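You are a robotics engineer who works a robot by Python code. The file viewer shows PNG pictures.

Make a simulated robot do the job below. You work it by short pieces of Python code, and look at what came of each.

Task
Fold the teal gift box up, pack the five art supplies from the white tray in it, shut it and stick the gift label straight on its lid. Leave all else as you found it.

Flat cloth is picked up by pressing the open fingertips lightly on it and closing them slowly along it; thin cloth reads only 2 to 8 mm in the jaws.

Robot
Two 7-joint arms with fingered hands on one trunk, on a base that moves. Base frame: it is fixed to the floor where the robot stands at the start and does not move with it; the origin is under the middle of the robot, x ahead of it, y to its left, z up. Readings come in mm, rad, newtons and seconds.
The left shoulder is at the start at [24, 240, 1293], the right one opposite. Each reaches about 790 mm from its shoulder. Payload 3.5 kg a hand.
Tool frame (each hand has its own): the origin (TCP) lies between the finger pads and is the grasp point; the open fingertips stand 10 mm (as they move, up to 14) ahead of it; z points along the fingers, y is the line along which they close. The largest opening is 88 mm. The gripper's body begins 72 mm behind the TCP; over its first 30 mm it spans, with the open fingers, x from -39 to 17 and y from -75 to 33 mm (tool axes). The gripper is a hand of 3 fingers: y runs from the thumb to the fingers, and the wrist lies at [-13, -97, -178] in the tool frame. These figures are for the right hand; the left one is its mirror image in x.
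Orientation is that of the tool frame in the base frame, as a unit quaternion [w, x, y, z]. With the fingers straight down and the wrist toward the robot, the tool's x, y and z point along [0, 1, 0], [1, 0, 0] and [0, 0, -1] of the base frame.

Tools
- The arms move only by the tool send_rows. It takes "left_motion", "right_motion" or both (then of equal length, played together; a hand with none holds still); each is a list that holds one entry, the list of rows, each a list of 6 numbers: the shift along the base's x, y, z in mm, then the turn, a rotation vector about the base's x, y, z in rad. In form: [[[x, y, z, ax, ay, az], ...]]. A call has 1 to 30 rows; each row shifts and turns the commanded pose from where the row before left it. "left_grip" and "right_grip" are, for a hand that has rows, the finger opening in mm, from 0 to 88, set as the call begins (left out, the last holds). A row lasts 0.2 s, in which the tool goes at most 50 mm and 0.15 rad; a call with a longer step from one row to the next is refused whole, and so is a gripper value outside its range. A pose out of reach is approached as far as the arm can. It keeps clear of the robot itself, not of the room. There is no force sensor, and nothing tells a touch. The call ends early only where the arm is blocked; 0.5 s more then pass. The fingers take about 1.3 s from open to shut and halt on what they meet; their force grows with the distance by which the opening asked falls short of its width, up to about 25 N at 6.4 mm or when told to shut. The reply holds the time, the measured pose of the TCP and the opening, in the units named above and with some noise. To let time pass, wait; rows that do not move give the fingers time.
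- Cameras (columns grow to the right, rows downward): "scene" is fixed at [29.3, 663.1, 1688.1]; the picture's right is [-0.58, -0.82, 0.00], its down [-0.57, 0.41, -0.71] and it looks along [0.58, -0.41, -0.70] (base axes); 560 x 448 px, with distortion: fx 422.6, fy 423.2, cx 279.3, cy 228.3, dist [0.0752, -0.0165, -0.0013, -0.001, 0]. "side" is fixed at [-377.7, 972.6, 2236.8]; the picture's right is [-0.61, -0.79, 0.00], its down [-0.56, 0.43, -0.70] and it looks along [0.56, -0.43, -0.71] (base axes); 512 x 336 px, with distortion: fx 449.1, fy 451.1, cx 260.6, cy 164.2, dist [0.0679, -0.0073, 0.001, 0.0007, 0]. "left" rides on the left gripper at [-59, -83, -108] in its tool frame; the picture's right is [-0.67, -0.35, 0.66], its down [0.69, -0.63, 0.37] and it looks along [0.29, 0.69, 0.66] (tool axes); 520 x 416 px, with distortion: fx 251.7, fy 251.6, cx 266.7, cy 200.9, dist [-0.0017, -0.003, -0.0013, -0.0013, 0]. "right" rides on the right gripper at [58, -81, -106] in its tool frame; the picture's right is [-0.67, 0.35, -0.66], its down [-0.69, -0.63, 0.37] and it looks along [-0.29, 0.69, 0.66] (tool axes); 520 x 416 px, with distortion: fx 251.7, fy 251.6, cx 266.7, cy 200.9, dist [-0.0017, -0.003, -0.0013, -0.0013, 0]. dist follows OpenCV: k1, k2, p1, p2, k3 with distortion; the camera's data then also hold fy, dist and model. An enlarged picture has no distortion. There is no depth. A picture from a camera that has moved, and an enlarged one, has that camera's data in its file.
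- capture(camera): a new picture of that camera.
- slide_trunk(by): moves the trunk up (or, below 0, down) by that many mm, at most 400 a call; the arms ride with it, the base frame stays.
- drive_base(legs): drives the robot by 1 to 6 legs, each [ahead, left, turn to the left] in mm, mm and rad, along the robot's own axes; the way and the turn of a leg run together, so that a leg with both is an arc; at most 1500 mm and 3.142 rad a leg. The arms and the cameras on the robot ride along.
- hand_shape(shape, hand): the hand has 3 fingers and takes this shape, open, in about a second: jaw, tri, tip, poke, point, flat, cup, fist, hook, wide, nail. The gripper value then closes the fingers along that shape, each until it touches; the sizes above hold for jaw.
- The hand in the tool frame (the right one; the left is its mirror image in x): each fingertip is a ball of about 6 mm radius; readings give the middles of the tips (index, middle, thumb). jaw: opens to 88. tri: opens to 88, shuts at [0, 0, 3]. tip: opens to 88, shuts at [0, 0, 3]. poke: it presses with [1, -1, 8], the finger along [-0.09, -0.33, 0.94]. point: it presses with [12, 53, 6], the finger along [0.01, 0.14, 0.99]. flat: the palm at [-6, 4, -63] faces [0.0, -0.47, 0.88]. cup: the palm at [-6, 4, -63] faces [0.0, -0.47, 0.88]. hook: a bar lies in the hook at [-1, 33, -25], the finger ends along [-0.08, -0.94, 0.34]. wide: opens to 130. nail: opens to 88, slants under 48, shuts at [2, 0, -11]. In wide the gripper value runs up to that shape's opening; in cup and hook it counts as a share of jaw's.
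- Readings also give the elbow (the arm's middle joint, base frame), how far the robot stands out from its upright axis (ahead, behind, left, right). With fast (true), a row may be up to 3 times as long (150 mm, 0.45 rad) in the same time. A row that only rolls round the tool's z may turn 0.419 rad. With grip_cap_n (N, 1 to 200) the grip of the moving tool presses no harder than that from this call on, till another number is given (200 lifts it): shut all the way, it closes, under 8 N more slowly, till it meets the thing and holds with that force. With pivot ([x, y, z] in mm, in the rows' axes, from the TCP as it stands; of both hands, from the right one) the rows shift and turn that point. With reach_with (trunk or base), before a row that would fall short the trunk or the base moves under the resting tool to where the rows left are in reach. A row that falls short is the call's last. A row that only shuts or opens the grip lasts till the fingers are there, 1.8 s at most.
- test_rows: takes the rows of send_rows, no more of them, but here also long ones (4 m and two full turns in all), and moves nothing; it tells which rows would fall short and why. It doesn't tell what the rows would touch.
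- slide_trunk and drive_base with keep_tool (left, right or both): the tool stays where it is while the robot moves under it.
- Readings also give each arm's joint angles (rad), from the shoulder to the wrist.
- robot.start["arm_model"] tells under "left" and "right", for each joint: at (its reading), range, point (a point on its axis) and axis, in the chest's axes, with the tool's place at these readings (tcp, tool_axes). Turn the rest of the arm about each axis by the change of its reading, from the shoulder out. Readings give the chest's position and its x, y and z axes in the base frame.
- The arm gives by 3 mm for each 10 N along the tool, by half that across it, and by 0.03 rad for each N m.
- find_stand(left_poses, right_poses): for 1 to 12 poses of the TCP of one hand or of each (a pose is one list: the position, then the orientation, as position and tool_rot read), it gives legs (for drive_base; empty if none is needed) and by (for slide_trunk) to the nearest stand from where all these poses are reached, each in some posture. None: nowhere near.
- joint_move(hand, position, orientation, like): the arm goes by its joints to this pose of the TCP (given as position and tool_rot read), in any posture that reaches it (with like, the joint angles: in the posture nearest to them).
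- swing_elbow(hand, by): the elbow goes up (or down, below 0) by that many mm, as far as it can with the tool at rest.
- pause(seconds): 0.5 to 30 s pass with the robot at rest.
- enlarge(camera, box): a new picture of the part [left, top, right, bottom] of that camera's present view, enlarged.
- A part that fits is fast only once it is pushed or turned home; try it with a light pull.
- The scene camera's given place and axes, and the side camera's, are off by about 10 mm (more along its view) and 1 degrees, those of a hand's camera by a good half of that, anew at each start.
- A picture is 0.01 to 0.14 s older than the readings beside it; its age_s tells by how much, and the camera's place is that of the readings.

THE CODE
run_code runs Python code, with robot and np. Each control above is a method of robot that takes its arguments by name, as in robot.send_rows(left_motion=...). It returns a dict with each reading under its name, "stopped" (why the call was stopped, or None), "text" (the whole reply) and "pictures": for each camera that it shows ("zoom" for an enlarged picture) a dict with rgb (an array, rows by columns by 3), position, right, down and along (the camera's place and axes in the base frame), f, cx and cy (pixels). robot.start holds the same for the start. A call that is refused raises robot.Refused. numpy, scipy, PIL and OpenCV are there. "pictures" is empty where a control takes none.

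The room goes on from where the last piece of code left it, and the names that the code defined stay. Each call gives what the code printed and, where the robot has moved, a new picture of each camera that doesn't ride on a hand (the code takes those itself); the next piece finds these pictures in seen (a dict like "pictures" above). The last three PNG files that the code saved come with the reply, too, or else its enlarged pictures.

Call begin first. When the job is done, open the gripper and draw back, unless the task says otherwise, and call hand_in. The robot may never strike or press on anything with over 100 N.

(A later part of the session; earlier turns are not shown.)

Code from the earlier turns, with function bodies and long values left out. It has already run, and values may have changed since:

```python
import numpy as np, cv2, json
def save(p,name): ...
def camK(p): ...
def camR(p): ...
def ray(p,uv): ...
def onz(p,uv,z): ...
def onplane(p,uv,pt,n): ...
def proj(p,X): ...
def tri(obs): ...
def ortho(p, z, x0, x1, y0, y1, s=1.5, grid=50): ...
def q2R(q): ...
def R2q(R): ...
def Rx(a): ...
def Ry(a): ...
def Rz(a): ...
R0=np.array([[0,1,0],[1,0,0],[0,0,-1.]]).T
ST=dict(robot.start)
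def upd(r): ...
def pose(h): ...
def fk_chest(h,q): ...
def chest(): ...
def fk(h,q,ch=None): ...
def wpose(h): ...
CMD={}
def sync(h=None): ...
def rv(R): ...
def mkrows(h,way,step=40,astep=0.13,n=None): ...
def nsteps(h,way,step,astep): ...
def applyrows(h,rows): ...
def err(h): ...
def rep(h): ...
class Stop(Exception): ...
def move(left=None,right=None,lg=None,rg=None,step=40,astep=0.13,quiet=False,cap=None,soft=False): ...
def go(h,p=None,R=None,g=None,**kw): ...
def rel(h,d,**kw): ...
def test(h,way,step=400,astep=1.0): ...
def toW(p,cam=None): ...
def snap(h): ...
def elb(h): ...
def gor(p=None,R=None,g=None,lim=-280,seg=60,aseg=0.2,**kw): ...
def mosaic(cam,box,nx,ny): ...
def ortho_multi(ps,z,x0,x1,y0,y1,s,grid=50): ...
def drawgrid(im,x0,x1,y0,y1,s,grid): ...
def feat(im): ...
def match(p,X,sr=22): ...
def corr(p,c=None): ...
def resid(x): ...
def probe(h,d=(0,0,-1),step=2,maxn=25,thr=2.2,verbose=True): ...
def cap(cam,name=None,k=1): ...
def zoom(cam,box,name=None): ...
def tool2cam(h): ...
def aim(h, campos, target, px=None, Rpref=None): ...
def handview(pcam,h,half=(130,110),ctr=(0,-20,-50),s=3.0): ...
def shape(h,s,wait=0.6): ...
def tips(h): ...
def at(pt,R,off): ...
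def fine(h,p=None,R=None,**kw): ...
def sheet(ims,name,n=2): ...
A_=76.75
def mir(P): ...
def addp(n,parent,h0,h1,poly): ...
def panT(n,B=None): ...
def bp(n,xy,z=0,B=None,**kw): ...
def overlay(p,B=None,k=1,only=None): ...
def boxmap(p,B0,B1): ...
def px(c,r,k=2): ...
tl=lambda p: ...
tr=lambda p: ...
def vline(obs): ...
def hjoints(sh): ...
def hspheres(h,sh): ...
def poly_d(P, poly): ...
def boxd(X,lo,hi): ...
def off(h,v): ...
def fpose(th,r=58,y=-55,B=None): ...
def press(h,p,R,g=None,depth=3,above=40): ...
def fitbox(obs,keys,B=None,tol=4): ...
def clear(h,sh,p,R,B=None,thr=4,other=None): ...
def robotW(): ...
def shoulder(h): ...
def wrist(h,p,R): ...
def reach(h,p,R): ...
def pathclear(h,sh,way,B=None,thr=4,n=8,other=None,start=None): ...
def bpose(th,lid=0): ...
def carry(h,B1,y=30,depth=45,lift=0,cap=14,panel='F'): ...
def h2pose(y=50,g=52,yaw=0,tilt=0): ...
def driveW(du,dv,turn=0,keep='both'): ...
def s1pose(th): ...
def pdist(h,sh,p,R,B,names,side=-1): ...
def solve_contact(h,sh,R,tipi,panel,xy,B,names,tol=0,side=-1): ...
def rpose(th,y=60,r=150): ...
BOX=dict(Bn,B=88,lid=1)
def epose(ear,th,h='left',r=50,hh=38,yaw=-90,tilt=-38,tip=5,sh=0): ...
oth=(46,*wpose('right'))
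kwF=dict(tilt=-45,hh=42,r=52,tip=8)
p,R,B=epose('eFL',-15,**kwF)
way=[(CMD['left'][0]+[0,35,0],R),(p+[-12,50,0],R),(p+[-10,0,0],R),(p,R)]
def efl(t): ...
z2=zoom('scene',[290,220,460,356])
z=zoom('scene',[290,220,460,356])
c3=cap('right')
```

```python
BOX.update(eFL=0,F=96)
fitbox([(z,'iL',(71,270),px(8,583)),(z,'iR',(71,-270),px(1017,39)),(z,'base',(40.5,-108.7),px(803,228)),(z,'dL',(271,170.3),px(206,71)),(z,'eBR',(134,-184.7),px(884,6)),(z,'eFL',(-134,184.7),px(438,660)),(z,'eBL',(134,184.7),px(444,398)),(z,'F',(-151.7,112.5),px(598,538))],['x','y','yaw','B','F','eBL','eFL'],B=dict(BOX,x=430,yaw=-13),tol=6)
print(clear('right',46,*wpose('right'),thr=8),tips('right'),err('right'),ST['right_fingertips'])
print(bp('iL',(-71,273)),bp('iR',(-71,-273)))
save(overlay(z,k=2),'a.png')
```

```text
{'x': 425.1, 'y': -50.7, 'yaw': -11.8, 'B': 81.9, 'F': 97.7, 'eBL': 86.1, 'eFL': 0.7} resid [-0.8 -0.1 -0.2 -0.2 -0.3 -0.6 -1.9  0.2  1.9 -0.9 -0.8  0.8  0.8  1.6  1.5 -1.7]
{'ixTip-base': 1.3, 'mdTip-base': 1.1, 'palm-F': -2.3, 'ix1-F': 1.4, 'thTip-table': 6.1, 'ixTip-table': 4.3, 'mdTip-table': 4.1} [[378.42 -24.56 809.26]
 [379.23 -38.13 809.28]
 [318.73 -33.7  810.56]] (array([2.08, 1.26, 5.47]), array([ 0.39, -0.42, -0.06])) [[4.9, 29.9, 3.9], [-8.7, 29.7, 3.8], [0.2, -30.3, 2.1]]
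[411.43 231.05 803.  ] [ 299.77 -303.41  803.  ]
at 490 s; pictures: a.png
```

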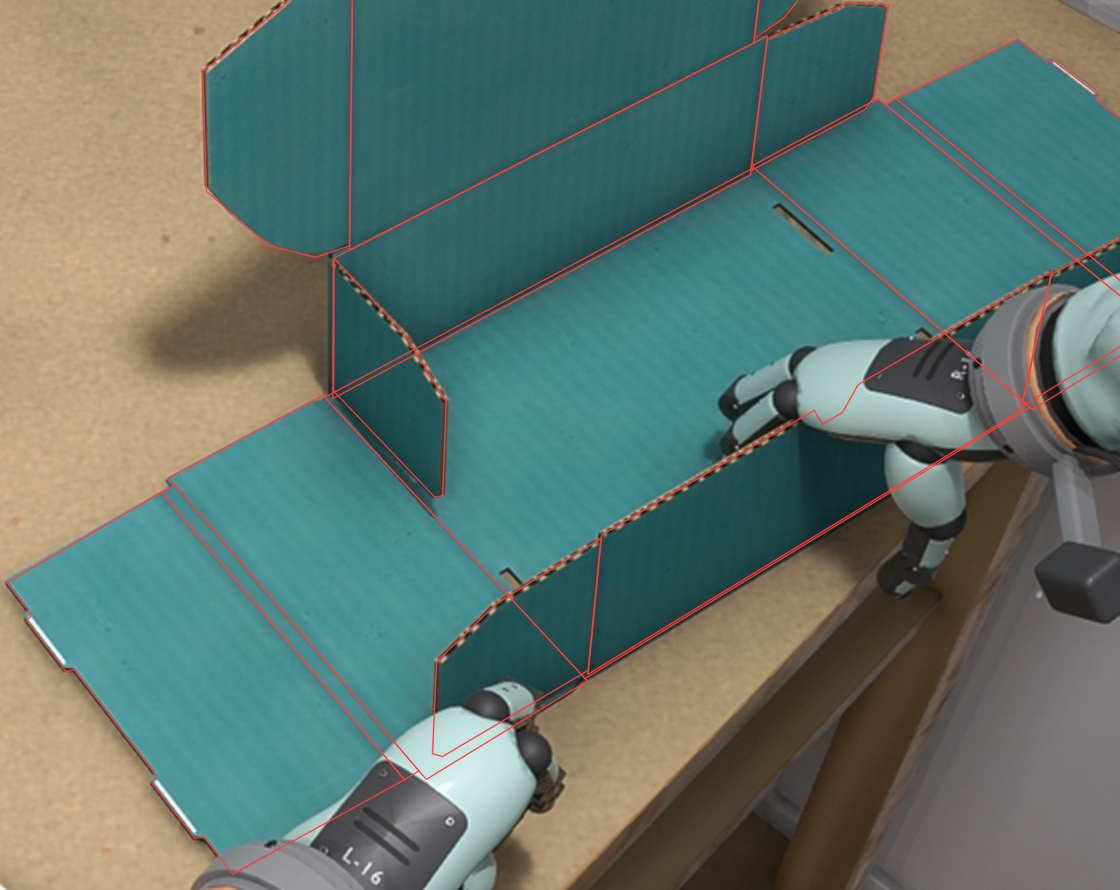

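```python
BOX.update(eFL=0,F=97,eBL=87)
rel('left',[-60,70,20],quiet=True)
gor(CMD['right'][0]+[8,0,85],step=12)
def pinchF(h,y,depth=50,cap=200,g=36,tilt=None):
    tilt=(BOX['F']-90)*0.5 if tilt is None else tilt
    Rp=Rz(BOX['yaw'])@Ry(tilt)@R0; pP=bp('F',(-A_-75+depth,y),-1.5)
    top=bp('F',(-A_-75,y),-1.5)+[0,0,22]
    fine(h,top,Rp,g=g); go(h,pP,Rp,step=12,quiet=True); go(h,g=0,cap=cap,quiet=True); print('pinch',ST[h+'_fingertips'],err(h))
    return pP,Rp
def carry(h,x,y,yaw,dz=0):
    B0=dict(BOX);B1=dict(BOX,x=x,y=y,yaw=yaw);p,R=CMD[h]
    p1=boxmap(p,B0,B1)+[0,0,dz];R1=Rz(yaw-B0['yaw'])@R
    (gor(p1,R1,step=8,astep=0.05,seg=50) if h=='right' else go(h,p1,R1,step=8,astep=0.05)); BOX.update(B1)
pinchF('right',72); BOX['F']=93.5
carry('right',412,-45,0,dz=2)
z=zoom('scene',[280,190,500,370]); save(overlay(z,k=2),'a.png')
```

```text
right: p=[355.1  -30.53 893.7 ] err=[0.24 2.41 1.27] rot=[0.01 0.16 0.1 ] w=48.1 elbow=[ 104.11 -224.85  904.9 ] q=[0.476, 0.45, -0.407, 2.292, 1.079, -2.248, 1.428]
right: p=[373.99  36.34 901.8 ] err=[0.35 2.74 3.86] rot=[-0.27  0.36 -0.03] w=34.3 elbow=[ 139.1  -120.24  895.7 ] q=[0.613, 0.113, -0.483, 2.087, 1.068, -2.712, 1.902]
pinch [[6.7, 3.8, 4.0], [-9.6, 4.9, 3.2], [0.5, -5.9, 3.6]] (array([-0.26, -2.93, -3.01]), array([ 0.45, -0.26,  0.11]))
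right: p=[336.89  25.82 824.4 ] err=[-1.41 -1.18 -3.91] rot=[ 0.16 -0.34 -0.16] w=0.0 elbow=[ 118.4  -224.08  912.1 ] q=[0.545, 0.487, -0.777, 2.157, 0.88, -2.093, 1.702]
at 502 s; pictures: scene, side, a.png
```

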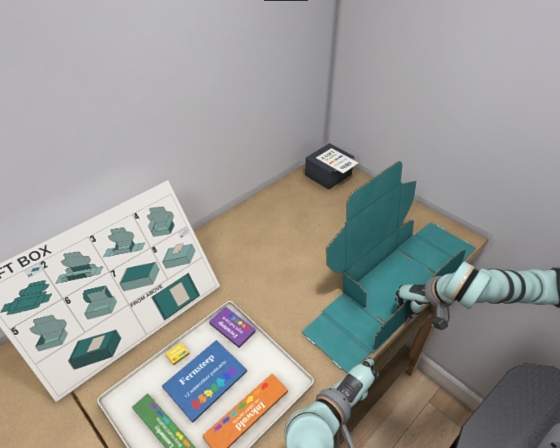

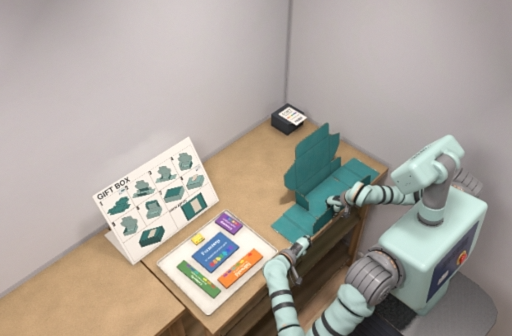

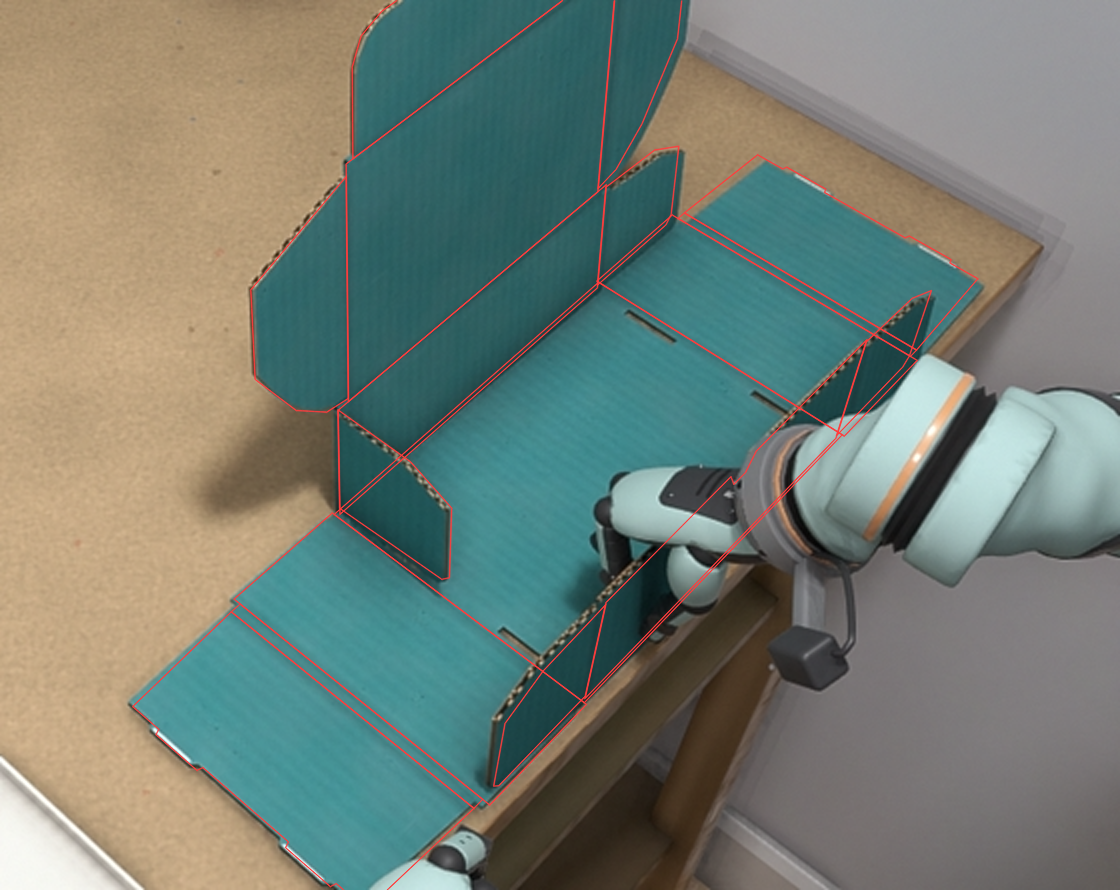

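```python
BOX.update(yaw=-0.6,x=411.5,F=97)
rel('right',[0,0,-3]); oth=(5,*wpose('right'))
def efl(t):
    BOX['F']=float(np.interp(t,[0,40],[97,91])); return epose('eFL',t,**kwF)[:2]
for t in (0,45,90,125):
    p,R=efl(t); print({k:v for k,v in clear('left',0,p,R,dict(BOX,eFL=t),other=oth).items() if 'eFL' not in k},{k:v for k,v in clear('right',*oth,dict(BOX,eFL=t),thr=10).items() if 'eF' in k})
p,R=efl(-15); way=[(p+[-12,40,0],R),(p+[-8,0,0],R),(p,R)]; print(pathclear('left',0,way))
move(left=way,step=20)
move(left=[efl(t) for t in (0,10,20,35)],step=4); z1=zoom('scene',[280,210,470,362])
save(overlay(z1,dict(BOX,eFL=35),k=2),'a.png'); rep('right')
```

```text
right: p=[338.18  26.32 823.  ] err=[-0.12 -0.68 -2.31] rot=[ 0.16 -0.34 -0.16] w=0.0 elbow=[ 118.4  -224.08  912.1 ] q=[0.545, 0.487, -0.777, 2.155, 0.874, -2.086, 1.698]
{} {}
{} {}
{} {}
{'ix2-other': 11.9, 'ixTip-other': 11.7} {'ix2-eFL': 8.5, 'ix1-eFL': 5.5}
{}
left: p=[314.48 119.58 844.2 ] err=[ 2.43 -0.8  -0.8 ] rot=[-0.16  0.03  0.03] w=0.0 elbow=[101.16 488.49 893.  ] q=[0.34, 0.508, -0.518, 1.787, 2.122, -1.049, -1.026]
left: p=[352.77 119.08 843.4 ] err=[ 1.41 -0.24  1.32] rot=[-0.05  0.02  0.04] w=0.0 elbow=[126.9  479.65 899.8 ] q=[0.435, 0.478, -0.501, 1.642, 2.192, -1.107, -1.056]
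right: p=[338.63  25.95 822.5 ] err=[ 0.33 -1.05 -2.81] rot=[ 0.16 -0.34 -0.24] w=0.0 elbow=[ 118.4  -224.08  912.1 ] q=[0.545, 0.487, -0.775, 2.154, 0.876, -2.087, 1.7]
at 507 s; pictures: scene, side, a.png
```

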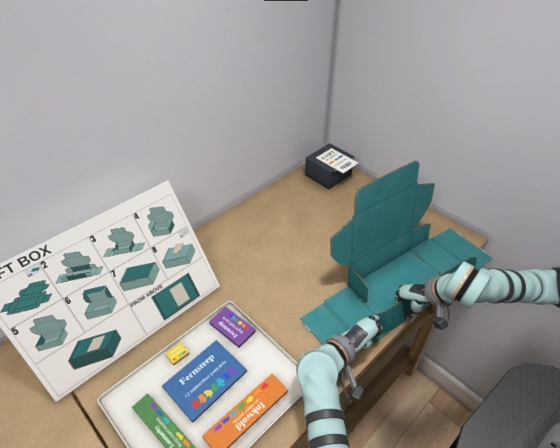

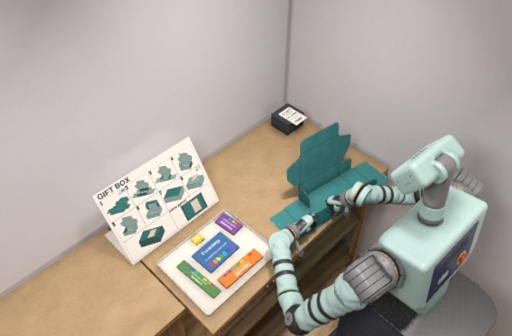

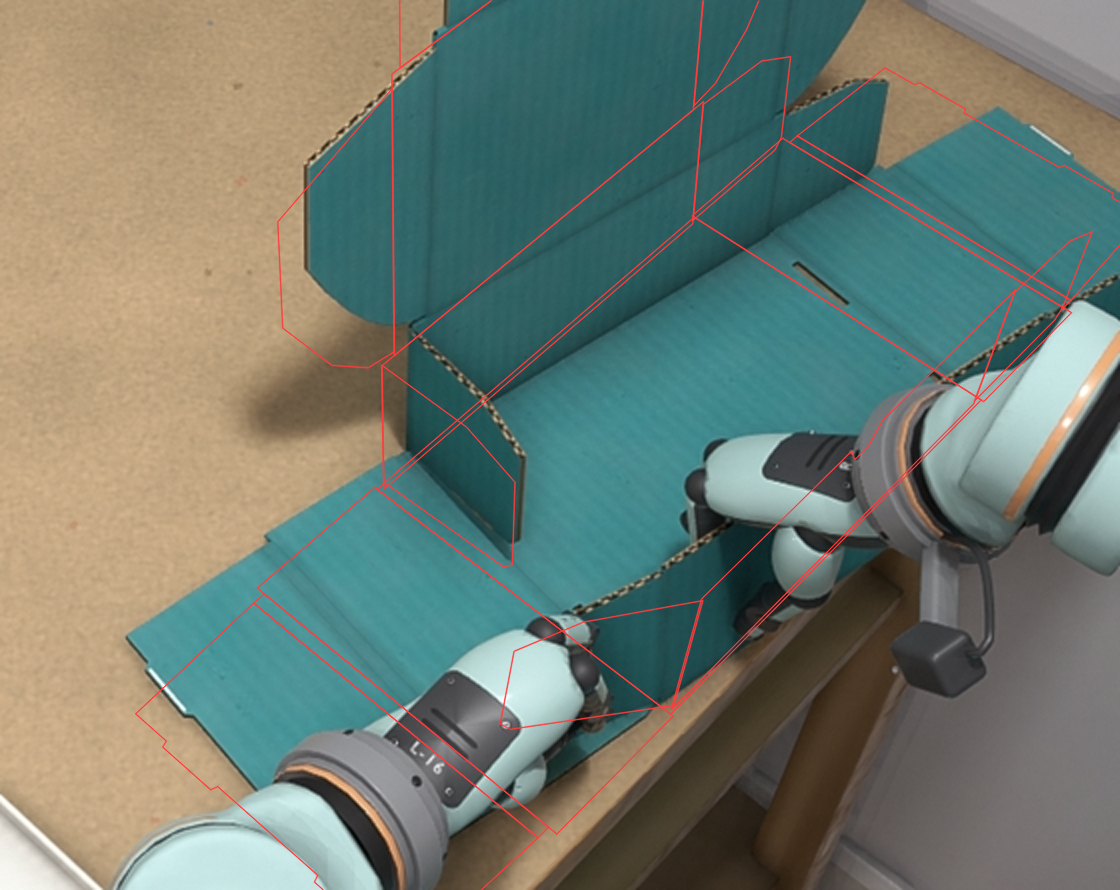

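```python
print(ST['right_fingertips'])
c0=cap('left')
move(left=[efl(t) for t in (15,-5,-20)],step=8); rel('left',[-25,60,10])
z=zoom('scene',[340,290,420,354],'a.png'); c1=cap('left'); c2=cap('right'); sheet([c0,c1,c2],'b.png',3)
z2=zoom('scene',[280,210,470,362]); save(overlay(z2,dict(BOX,F=97),k=2),'c.png'); print(ST['right_fingertips'])
```

```text
[[5.5, 4.9, 3.7], [-9.1, 4.0, 3.3], [1.3, -3.9, 1.7]]
left: p=[309.73 117.7  846.  ] err=[ 1.8  -0.73  0.49] rot=[-0.16 -0.03  0.18] w=0.0 elbow=[ 99.12 490.94 892.3 ] q=[0.33, 0.506, -0.524, 1.806, 2.103, -1.038, -1.018]
left: p=[284.85 176.72 854.8 ] err=[ 1.92 -1.71 -0.71] rot=[-0.17 -0.09  0.33] w=0.0 elbow=[ 63.1  533.29 908.4 ] q=[0.201, 0.644, -0.428, 1.93, 2.231, -1.1, -1.045]
[[5.5, 4.9, 3.7], [-7.8, 3.5, 2.7], [1.3, -4.5, 1.3]]
at 510 s; pictures: scene, side, a.png, b.png, c.png
```

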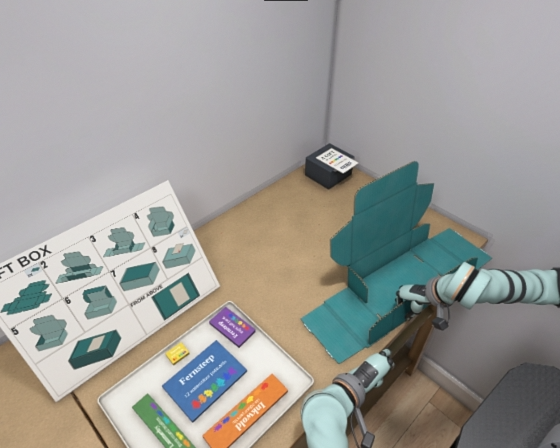

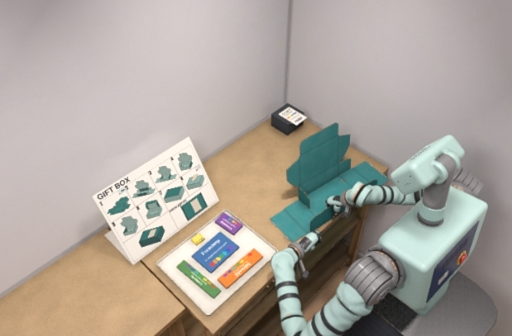

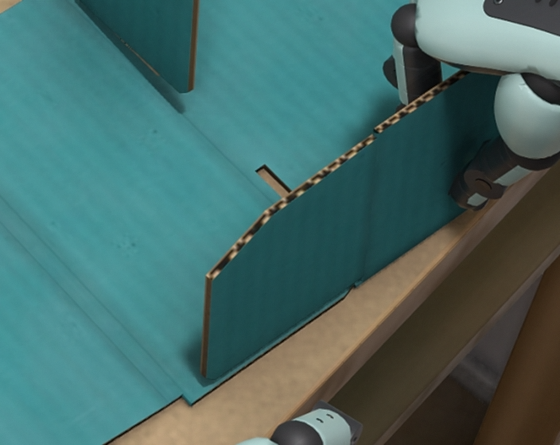

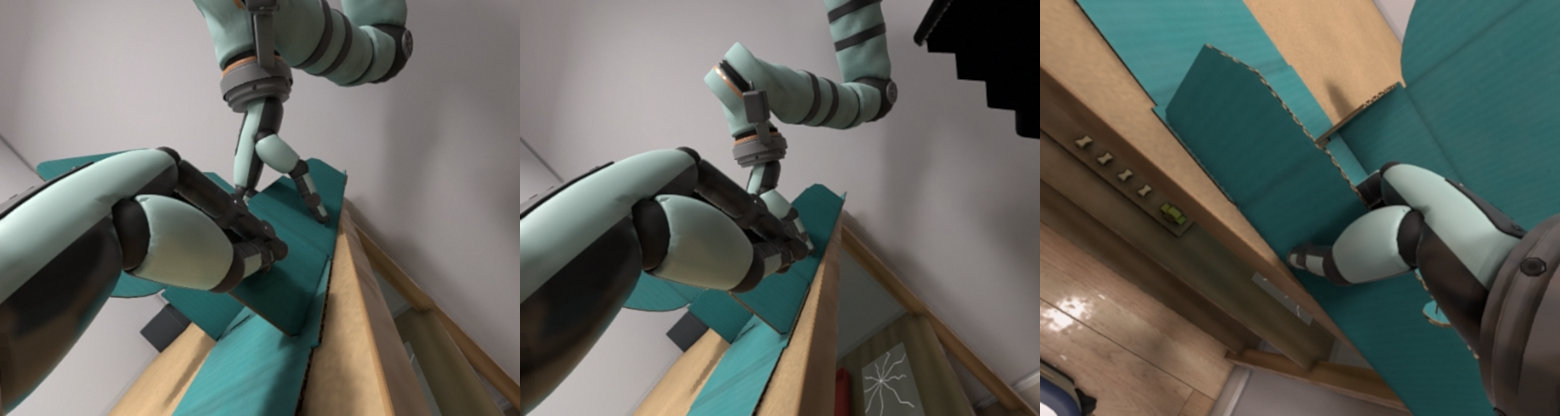

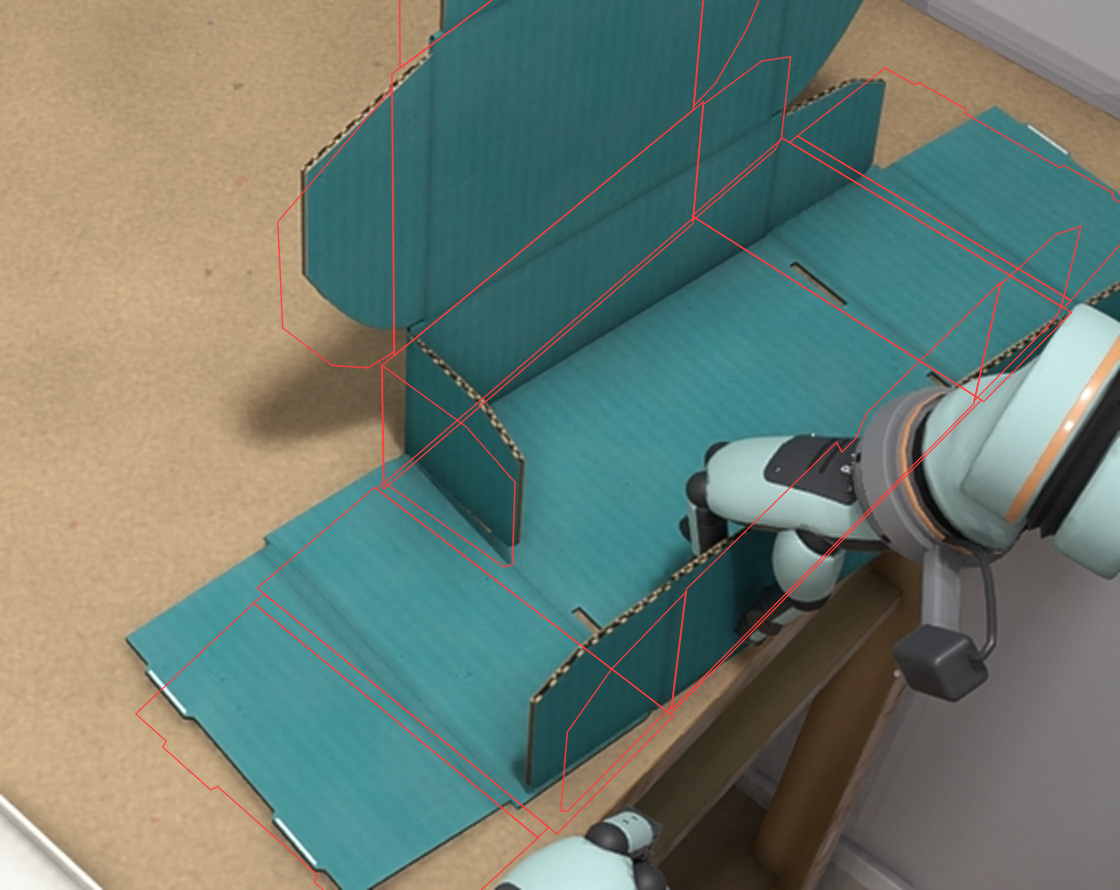

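```python
fitbox([(z2,'iL',(71,270),px(127,638)),(z2,'iR',(71,-270),px(996,106)),(z2,'base',(40.5,-108.7),px(819,283)),(z2,'dL',(271,170.3),px(304,172)),(z2,'eFL',(-134,184.7),px(533,702)),(z2,'eBL',(134,184.7),px(521,460)),(z2,'oL',(-78,190.5),px(522,806))],['x','y','yaw','B','F','eBL'],B=dict(BOX,F=97,yaw=-10,eFL=3),tol=6)
BOX['eFL']=3
carry('right',412,-45,0,dz=3)
go('right',g=30,quiet=True); rel('right',[0,0,62],step=12)
z2=zoom('scene',[280,210,470,362]); save(overlay(z2,k=2),'a.png')
```

```text
{'x': 399.1, 'y': -54.0, 'yaw': -9.1, 'B': 82.3, 'F': 93.9, 'eBL': 85.5} resid [-0.1  0.2  0.2 -0.7  0.3  0.1 -0.5 -0.1  0.3 -0.3  0.4  0.8 -0.5 -0.2]
right: p=[339.08  23.04 824.6 ] err=[-0.07 -2.32 -3.71] rot=[ 0.38 -0.38 -0.2 ] w=0.0 elbow=[ 121.03 -247.78  925.2 ] q=[0.567, 0.571, -0.782, 2.169, 0.906, -1.927, 1.518]
right: p=[341.29  23.6  886.6 ] err=[ 2.14 -1.76 -3.71] rot=[ 0.39 -0.38 -0.04] w=29.5 elbow=[ 153.17 -237.89  941.2 ] q=[0.67, 0.555, -0.691, 2.262, 1.182, -2.208, 1.679]
at 514 s; pictures: scene, side, a.png
```

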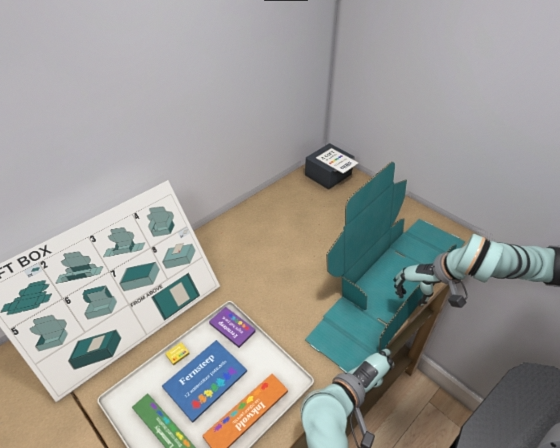

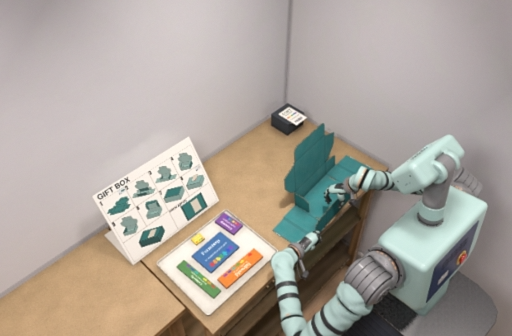

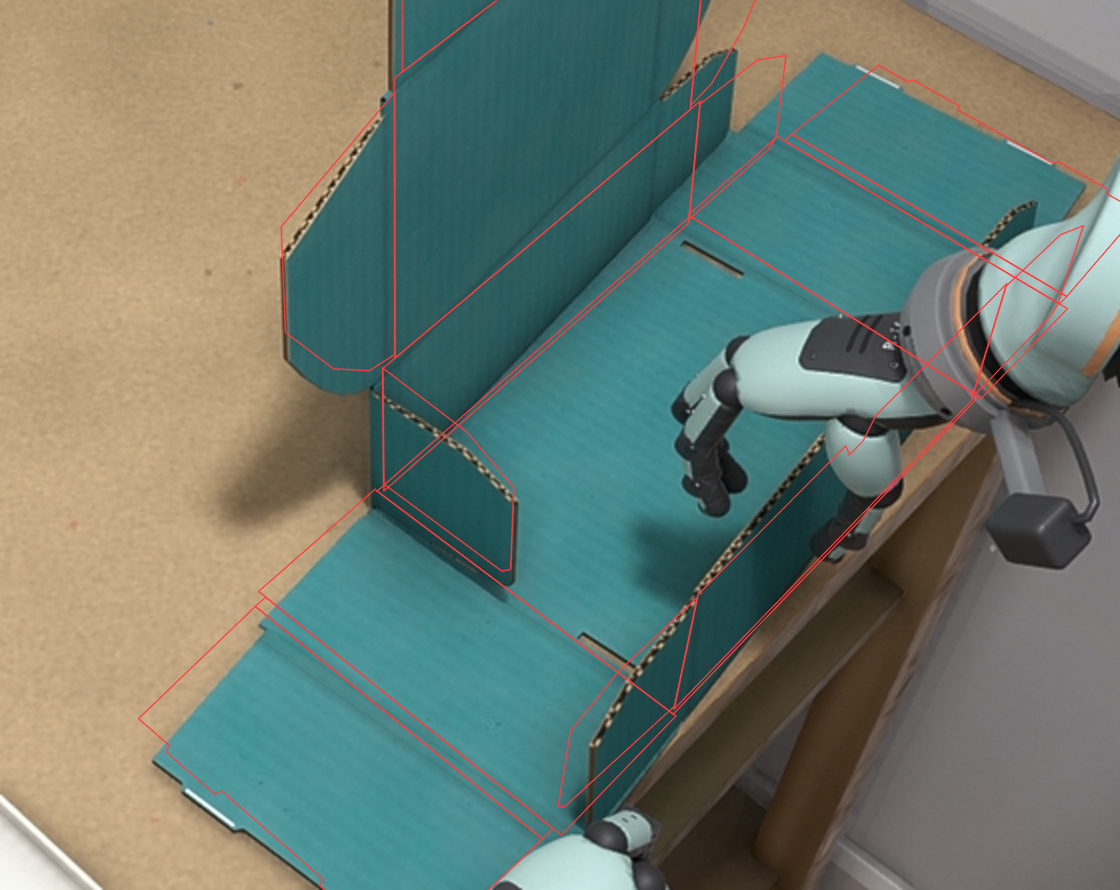

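```python
fitbox([(z2,'iL',(71,270),px(153,760)),(z2,'iR',(71,-270),px(822,53)),(z2,'iR',(-71,-270),px(1085,186)),(z2,'base',(40.5,-108.7),px(713,258)),(z2,'dL',(271,170.3),px(284,259)),(z2,'eFL',(-134,184.7),px(594,745)),(z2,'eFR',(-134,-184.7),px(1034,203)),(z2,'eBL',(134,184.7),px(515,500))],['x','y','yaw','B','F','eBL','eFL'],B=dict(BOX,yaw=5),tol=6)
pP,Rp=pinchF('right',78,depth=16,g=30,tilt=0)
m=wpose('right')[0]; print(m,pP)
go('right',CMD['right'][0]+[0,0,m[2]-CMD['right'][0][2]-3],quiet=True)
d=bp('F',(-A_-59,78),-1.5,F=87)-bp('F',(-A_-59,78),-1.5); rel('right',d,step=3); BOX['F']=87
kwF=dict(tilt=-45,hh=20,r=52,tip=8)
oth=(5,*wpose('right'))
for t in (0,45,90,125):
    p,R,B=epose('eFL',t,**kwF); print({k:v for k,v in clear('left',0,p,R,B,other=oth).items() if 'eFL' not in k},{k:v for k,v in clear('right',*oth,B,thr=10).items() if 'eF' in k})
z2=zoom('scene',[280,210,470,362]); save(overlay(z2,k=2),'a.png')
```

```text
{'x': 416.7, 'y': -40.0, 'yaw': 4.5, 'B': 83.1, 'F': 97.5, 'eBL': 86.6, 'eFL': -0.2} resid [-0.9 -0.2 -0.1 -1.1  1.6 -1.2 -0.5  0.2 -0.9  0.2 -0.7  1.1  0.7 -1.8  1.1  1. ]
right: p=[343.9   30.48 893.9 ] err=[ 0.08 -2.03 -3.96] rot=[ 0.4  -0.26  0.06] w=29.5 elbow=[ 154.31 -228.76  933.8 ] q=[0.677, 0.513, -0.716, 2.274, 1.119, -2.279, 1.787]
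pinch [[5.7, 5.3, 3.1], [-9.5, 6.2, 3.0], [0.0, -3.6, 2.2]] (array([ 0.25,  2.08, -1.6 ]), array([ 0.4 , -0.26,  0.15]))
[342.    34.42 858.4 ] [341.74  32.34 860.  ]
right: p=[331.05  31.8  859.3 ] err=[0.06 0.31 3.48] rot=[-0.01 -0.16  0.31] w=0.0 elbow=[ 131.85 -232.49  923.3 ] q=[0.606, 0.531, -0.792, 2.258, 0.951, -2.142, 1.724]
{} {}
{} {}
{'wrist-tray': 8.1} {}
{} {'ix2-eFL': 6.9, 'ixTip-eFL': 9.5}
at 521 s; pictures: scene, side, a.png
```

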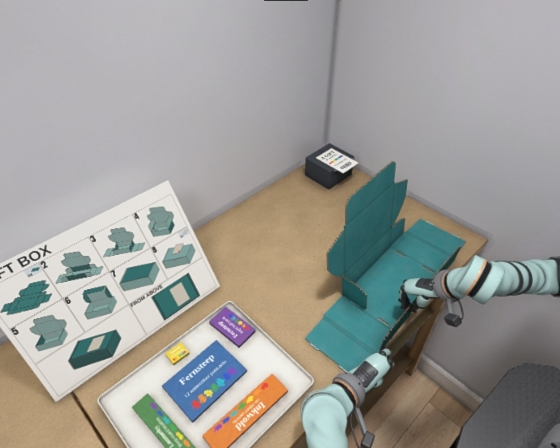

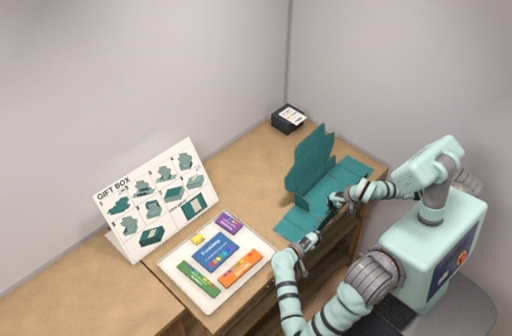

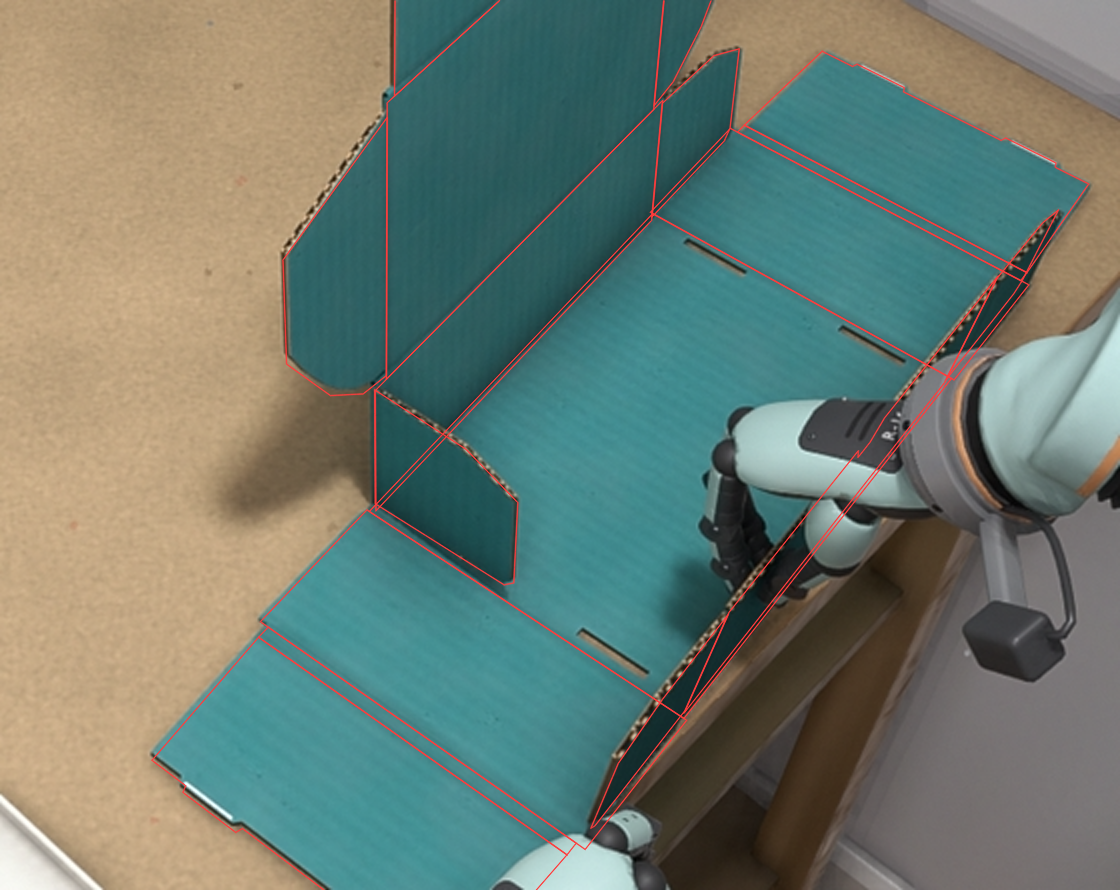

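```python
kwF=dict(tilt=-37,hh=22,r=54,tip=8)
efl=lambda t:epose('eFL',t,**kwF)[:2]
p,R=efl(-15); way=[(p+[-12,40,0],R),(p+[-8,0,0],R),(p,R)]; print(pathclear('left',0,way))
move(left=way,step=20)
move(left=[efl(t) for t in (0,10,20,35)],step=4); z1=zoom('scene',[280,210,470,362])
save(overlay(z1,dict(BOX,eFL=35),k=2),'a.png'); rep('right'); cap('left','b.png');
```

```text
{}
left: p=[295.24 115.74 819.4 ] err=[ 3.49 -0.12 -2.53] rot=[ 0.02 -0.13 -0.14] w=0.0 elbow=[ 84.62 501.03 894.7 ] q=[0.291, 0.539, -0.595, 1.909, 1.787, -0.909, -0.831]
left: p=[338.43 121.25 825.6 ] err=[ 0.35 -0.24  1.23] rot=[ 0.01 -0.17 -0.24] w=0.0 elbow=[116.88 494.4  903.4 ] q=[0.394, 0.529, -0.564, 1.778, 1.902, -0.958, -0.876]
right: p=[332.76  32.34 858.5 ] err=[1.77 0.85 2.68] rot=[0.   0.   0.15] w=0.0 elbow=[ 131.85 -232.49  923.3 ] q=[0.606, 0.532, -0.792, 2.258, 0.951, -2.142, 1.726]
at 527 s; pictures: scene, side, a.png, b.png
```

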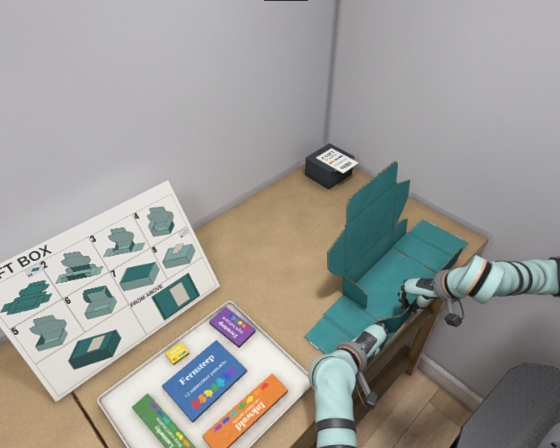

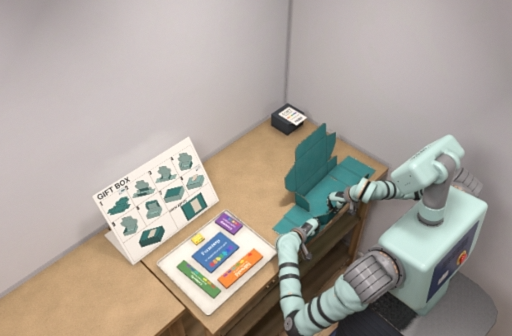

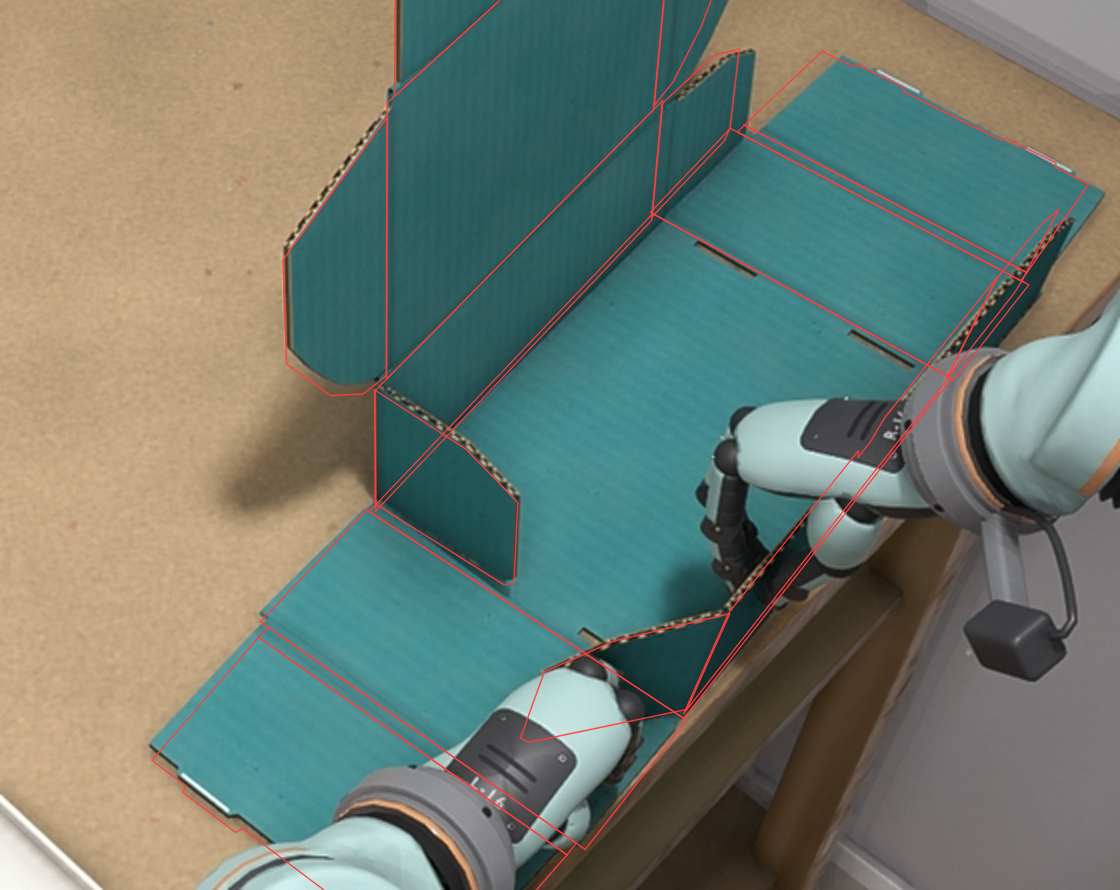

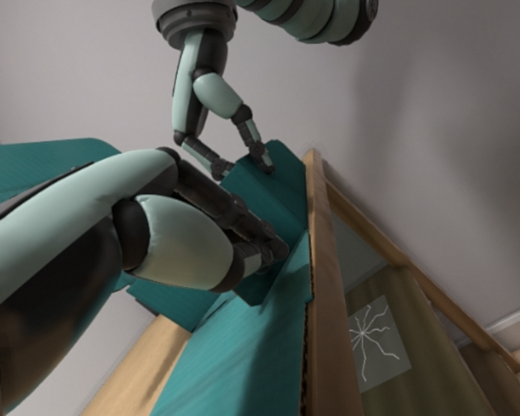

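```python
fitbox([(z1,'iL',(71,270),px(151,744)),(z1,'iR',(71,-270),px(838,57)),(z1,'iR',(-71,-270),px(1104,192)),(z1,'base',(40.5,-108.7),px(727,259))],['x','y','yaw'])
move(left=[efl(t) for t in (50,65,80,95,110,120,127)],step=4); z1=zoom('scene',[280,210,470,362])
move(left=[efl(t) for t in (110,90,75,60)],step=8,quiet=True); rel('left',[0,50,25],quiet=True); z2=zoom('scene',[280,210,470,362])
BOX['eFL']=88
save(overlay(z2,k=2),'a.png'); sheet([overlay(z1,dict(BOX,eFL=127)),overlay(cap('left')),overlay(cap('right'))],'b.png',3)
```

```text
{'x': 414.9, 'y': -42.7, 'yaw': 3.1} resid [-0.6  1.1  1.3 -1.5  0.8 -0.6 -1.3 -0. ]
left: p=[377.07  51.95 826.2 ] err=[1.66 0.43 0.18] rot=[-0.06 -0.13  0.17] w=0.0 elbow=[166.08 428.5  903.9 ] q=[0.579, 0.36, -0.627, 1.545, 1.854, -0.937, -0.876]
at 535 s; pictures: scene, side, a.png, b.png
```

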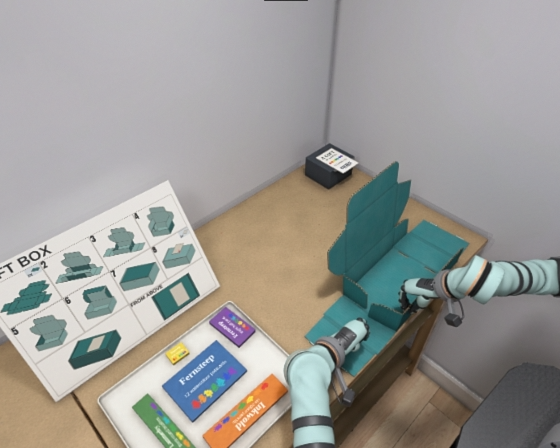

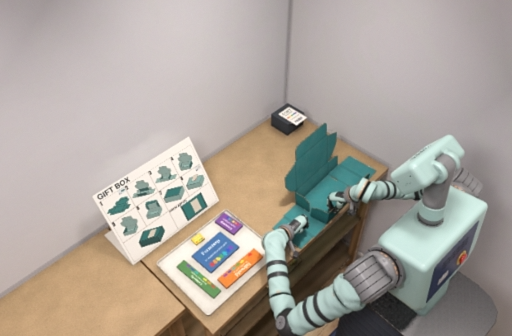

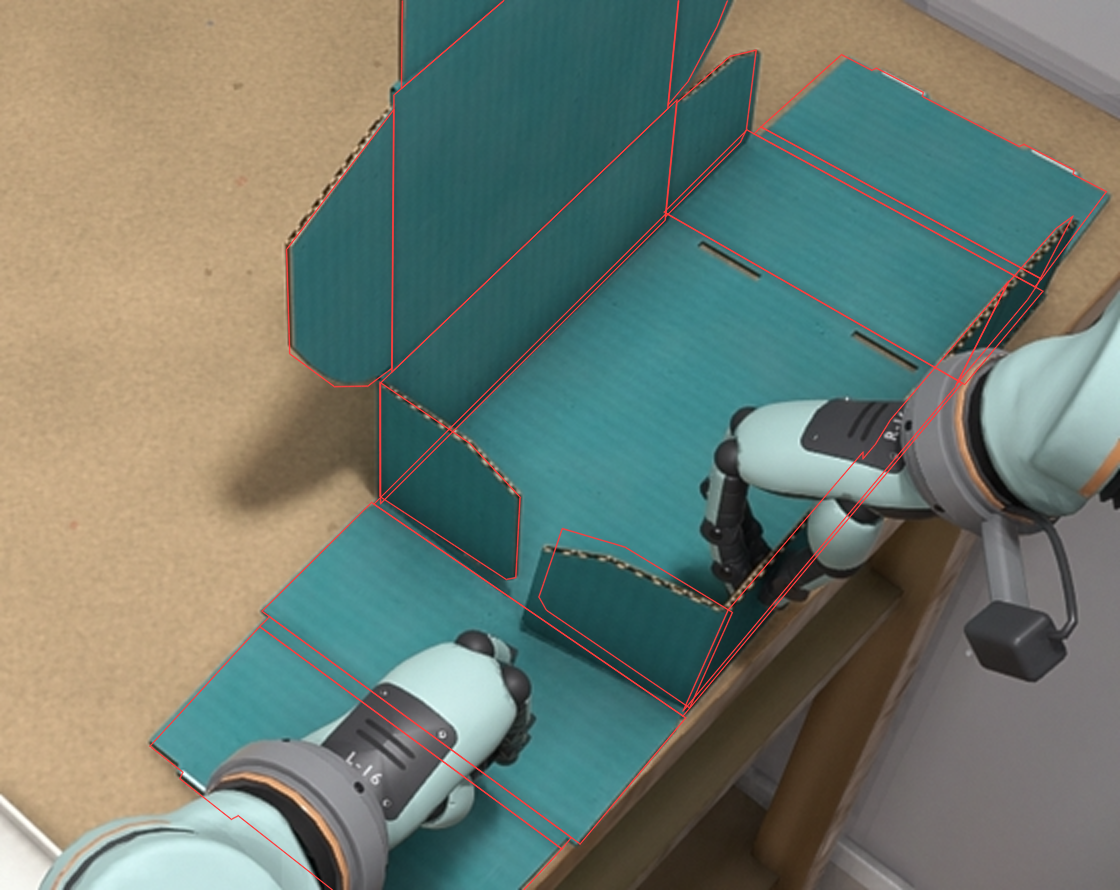

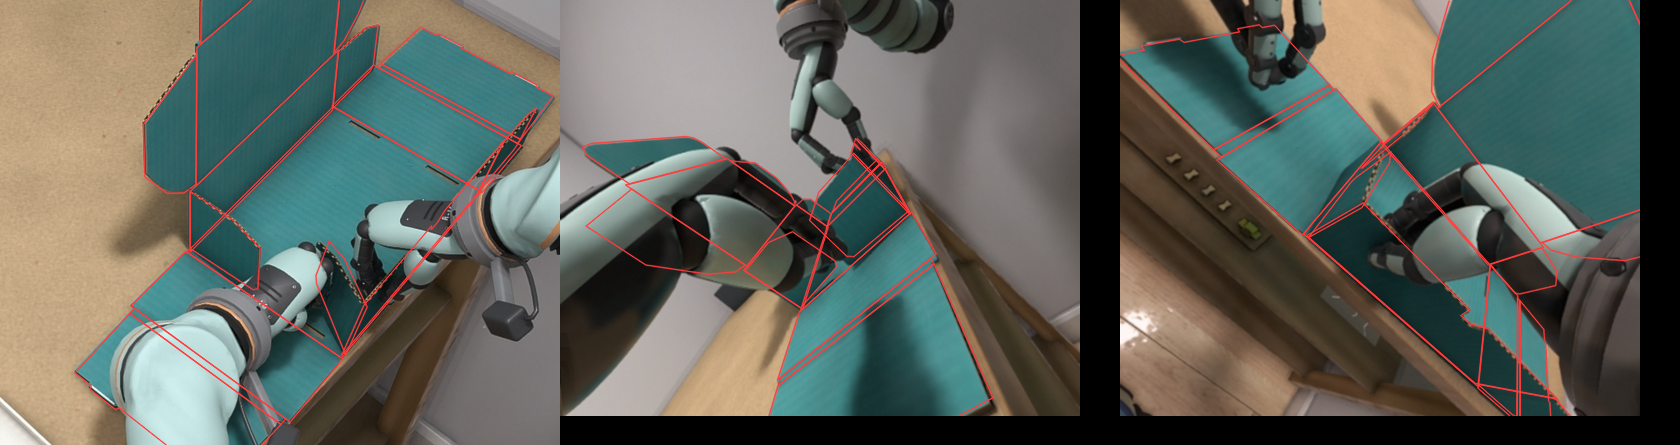

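```python
BOX['F']=88.5
move(left=[efl(t) for t in (60,85,110,124,135)],step=5,quiet=True)
move(left=[efl(t) for t in (110,90,75,60)],step=8,quiet=True); rel('left',[0,50,45],quiet=True); z2=zoom('scene',[280,210,470,362])
BOX['eFL']=87
save(overlay(z2,k=2),'a.png'); sheet([overlay(cap('left')),overlay(cap('right'))],'b.png',3)
```

```text
at 544 s; pictures: scene, side, a.png, b.png
```

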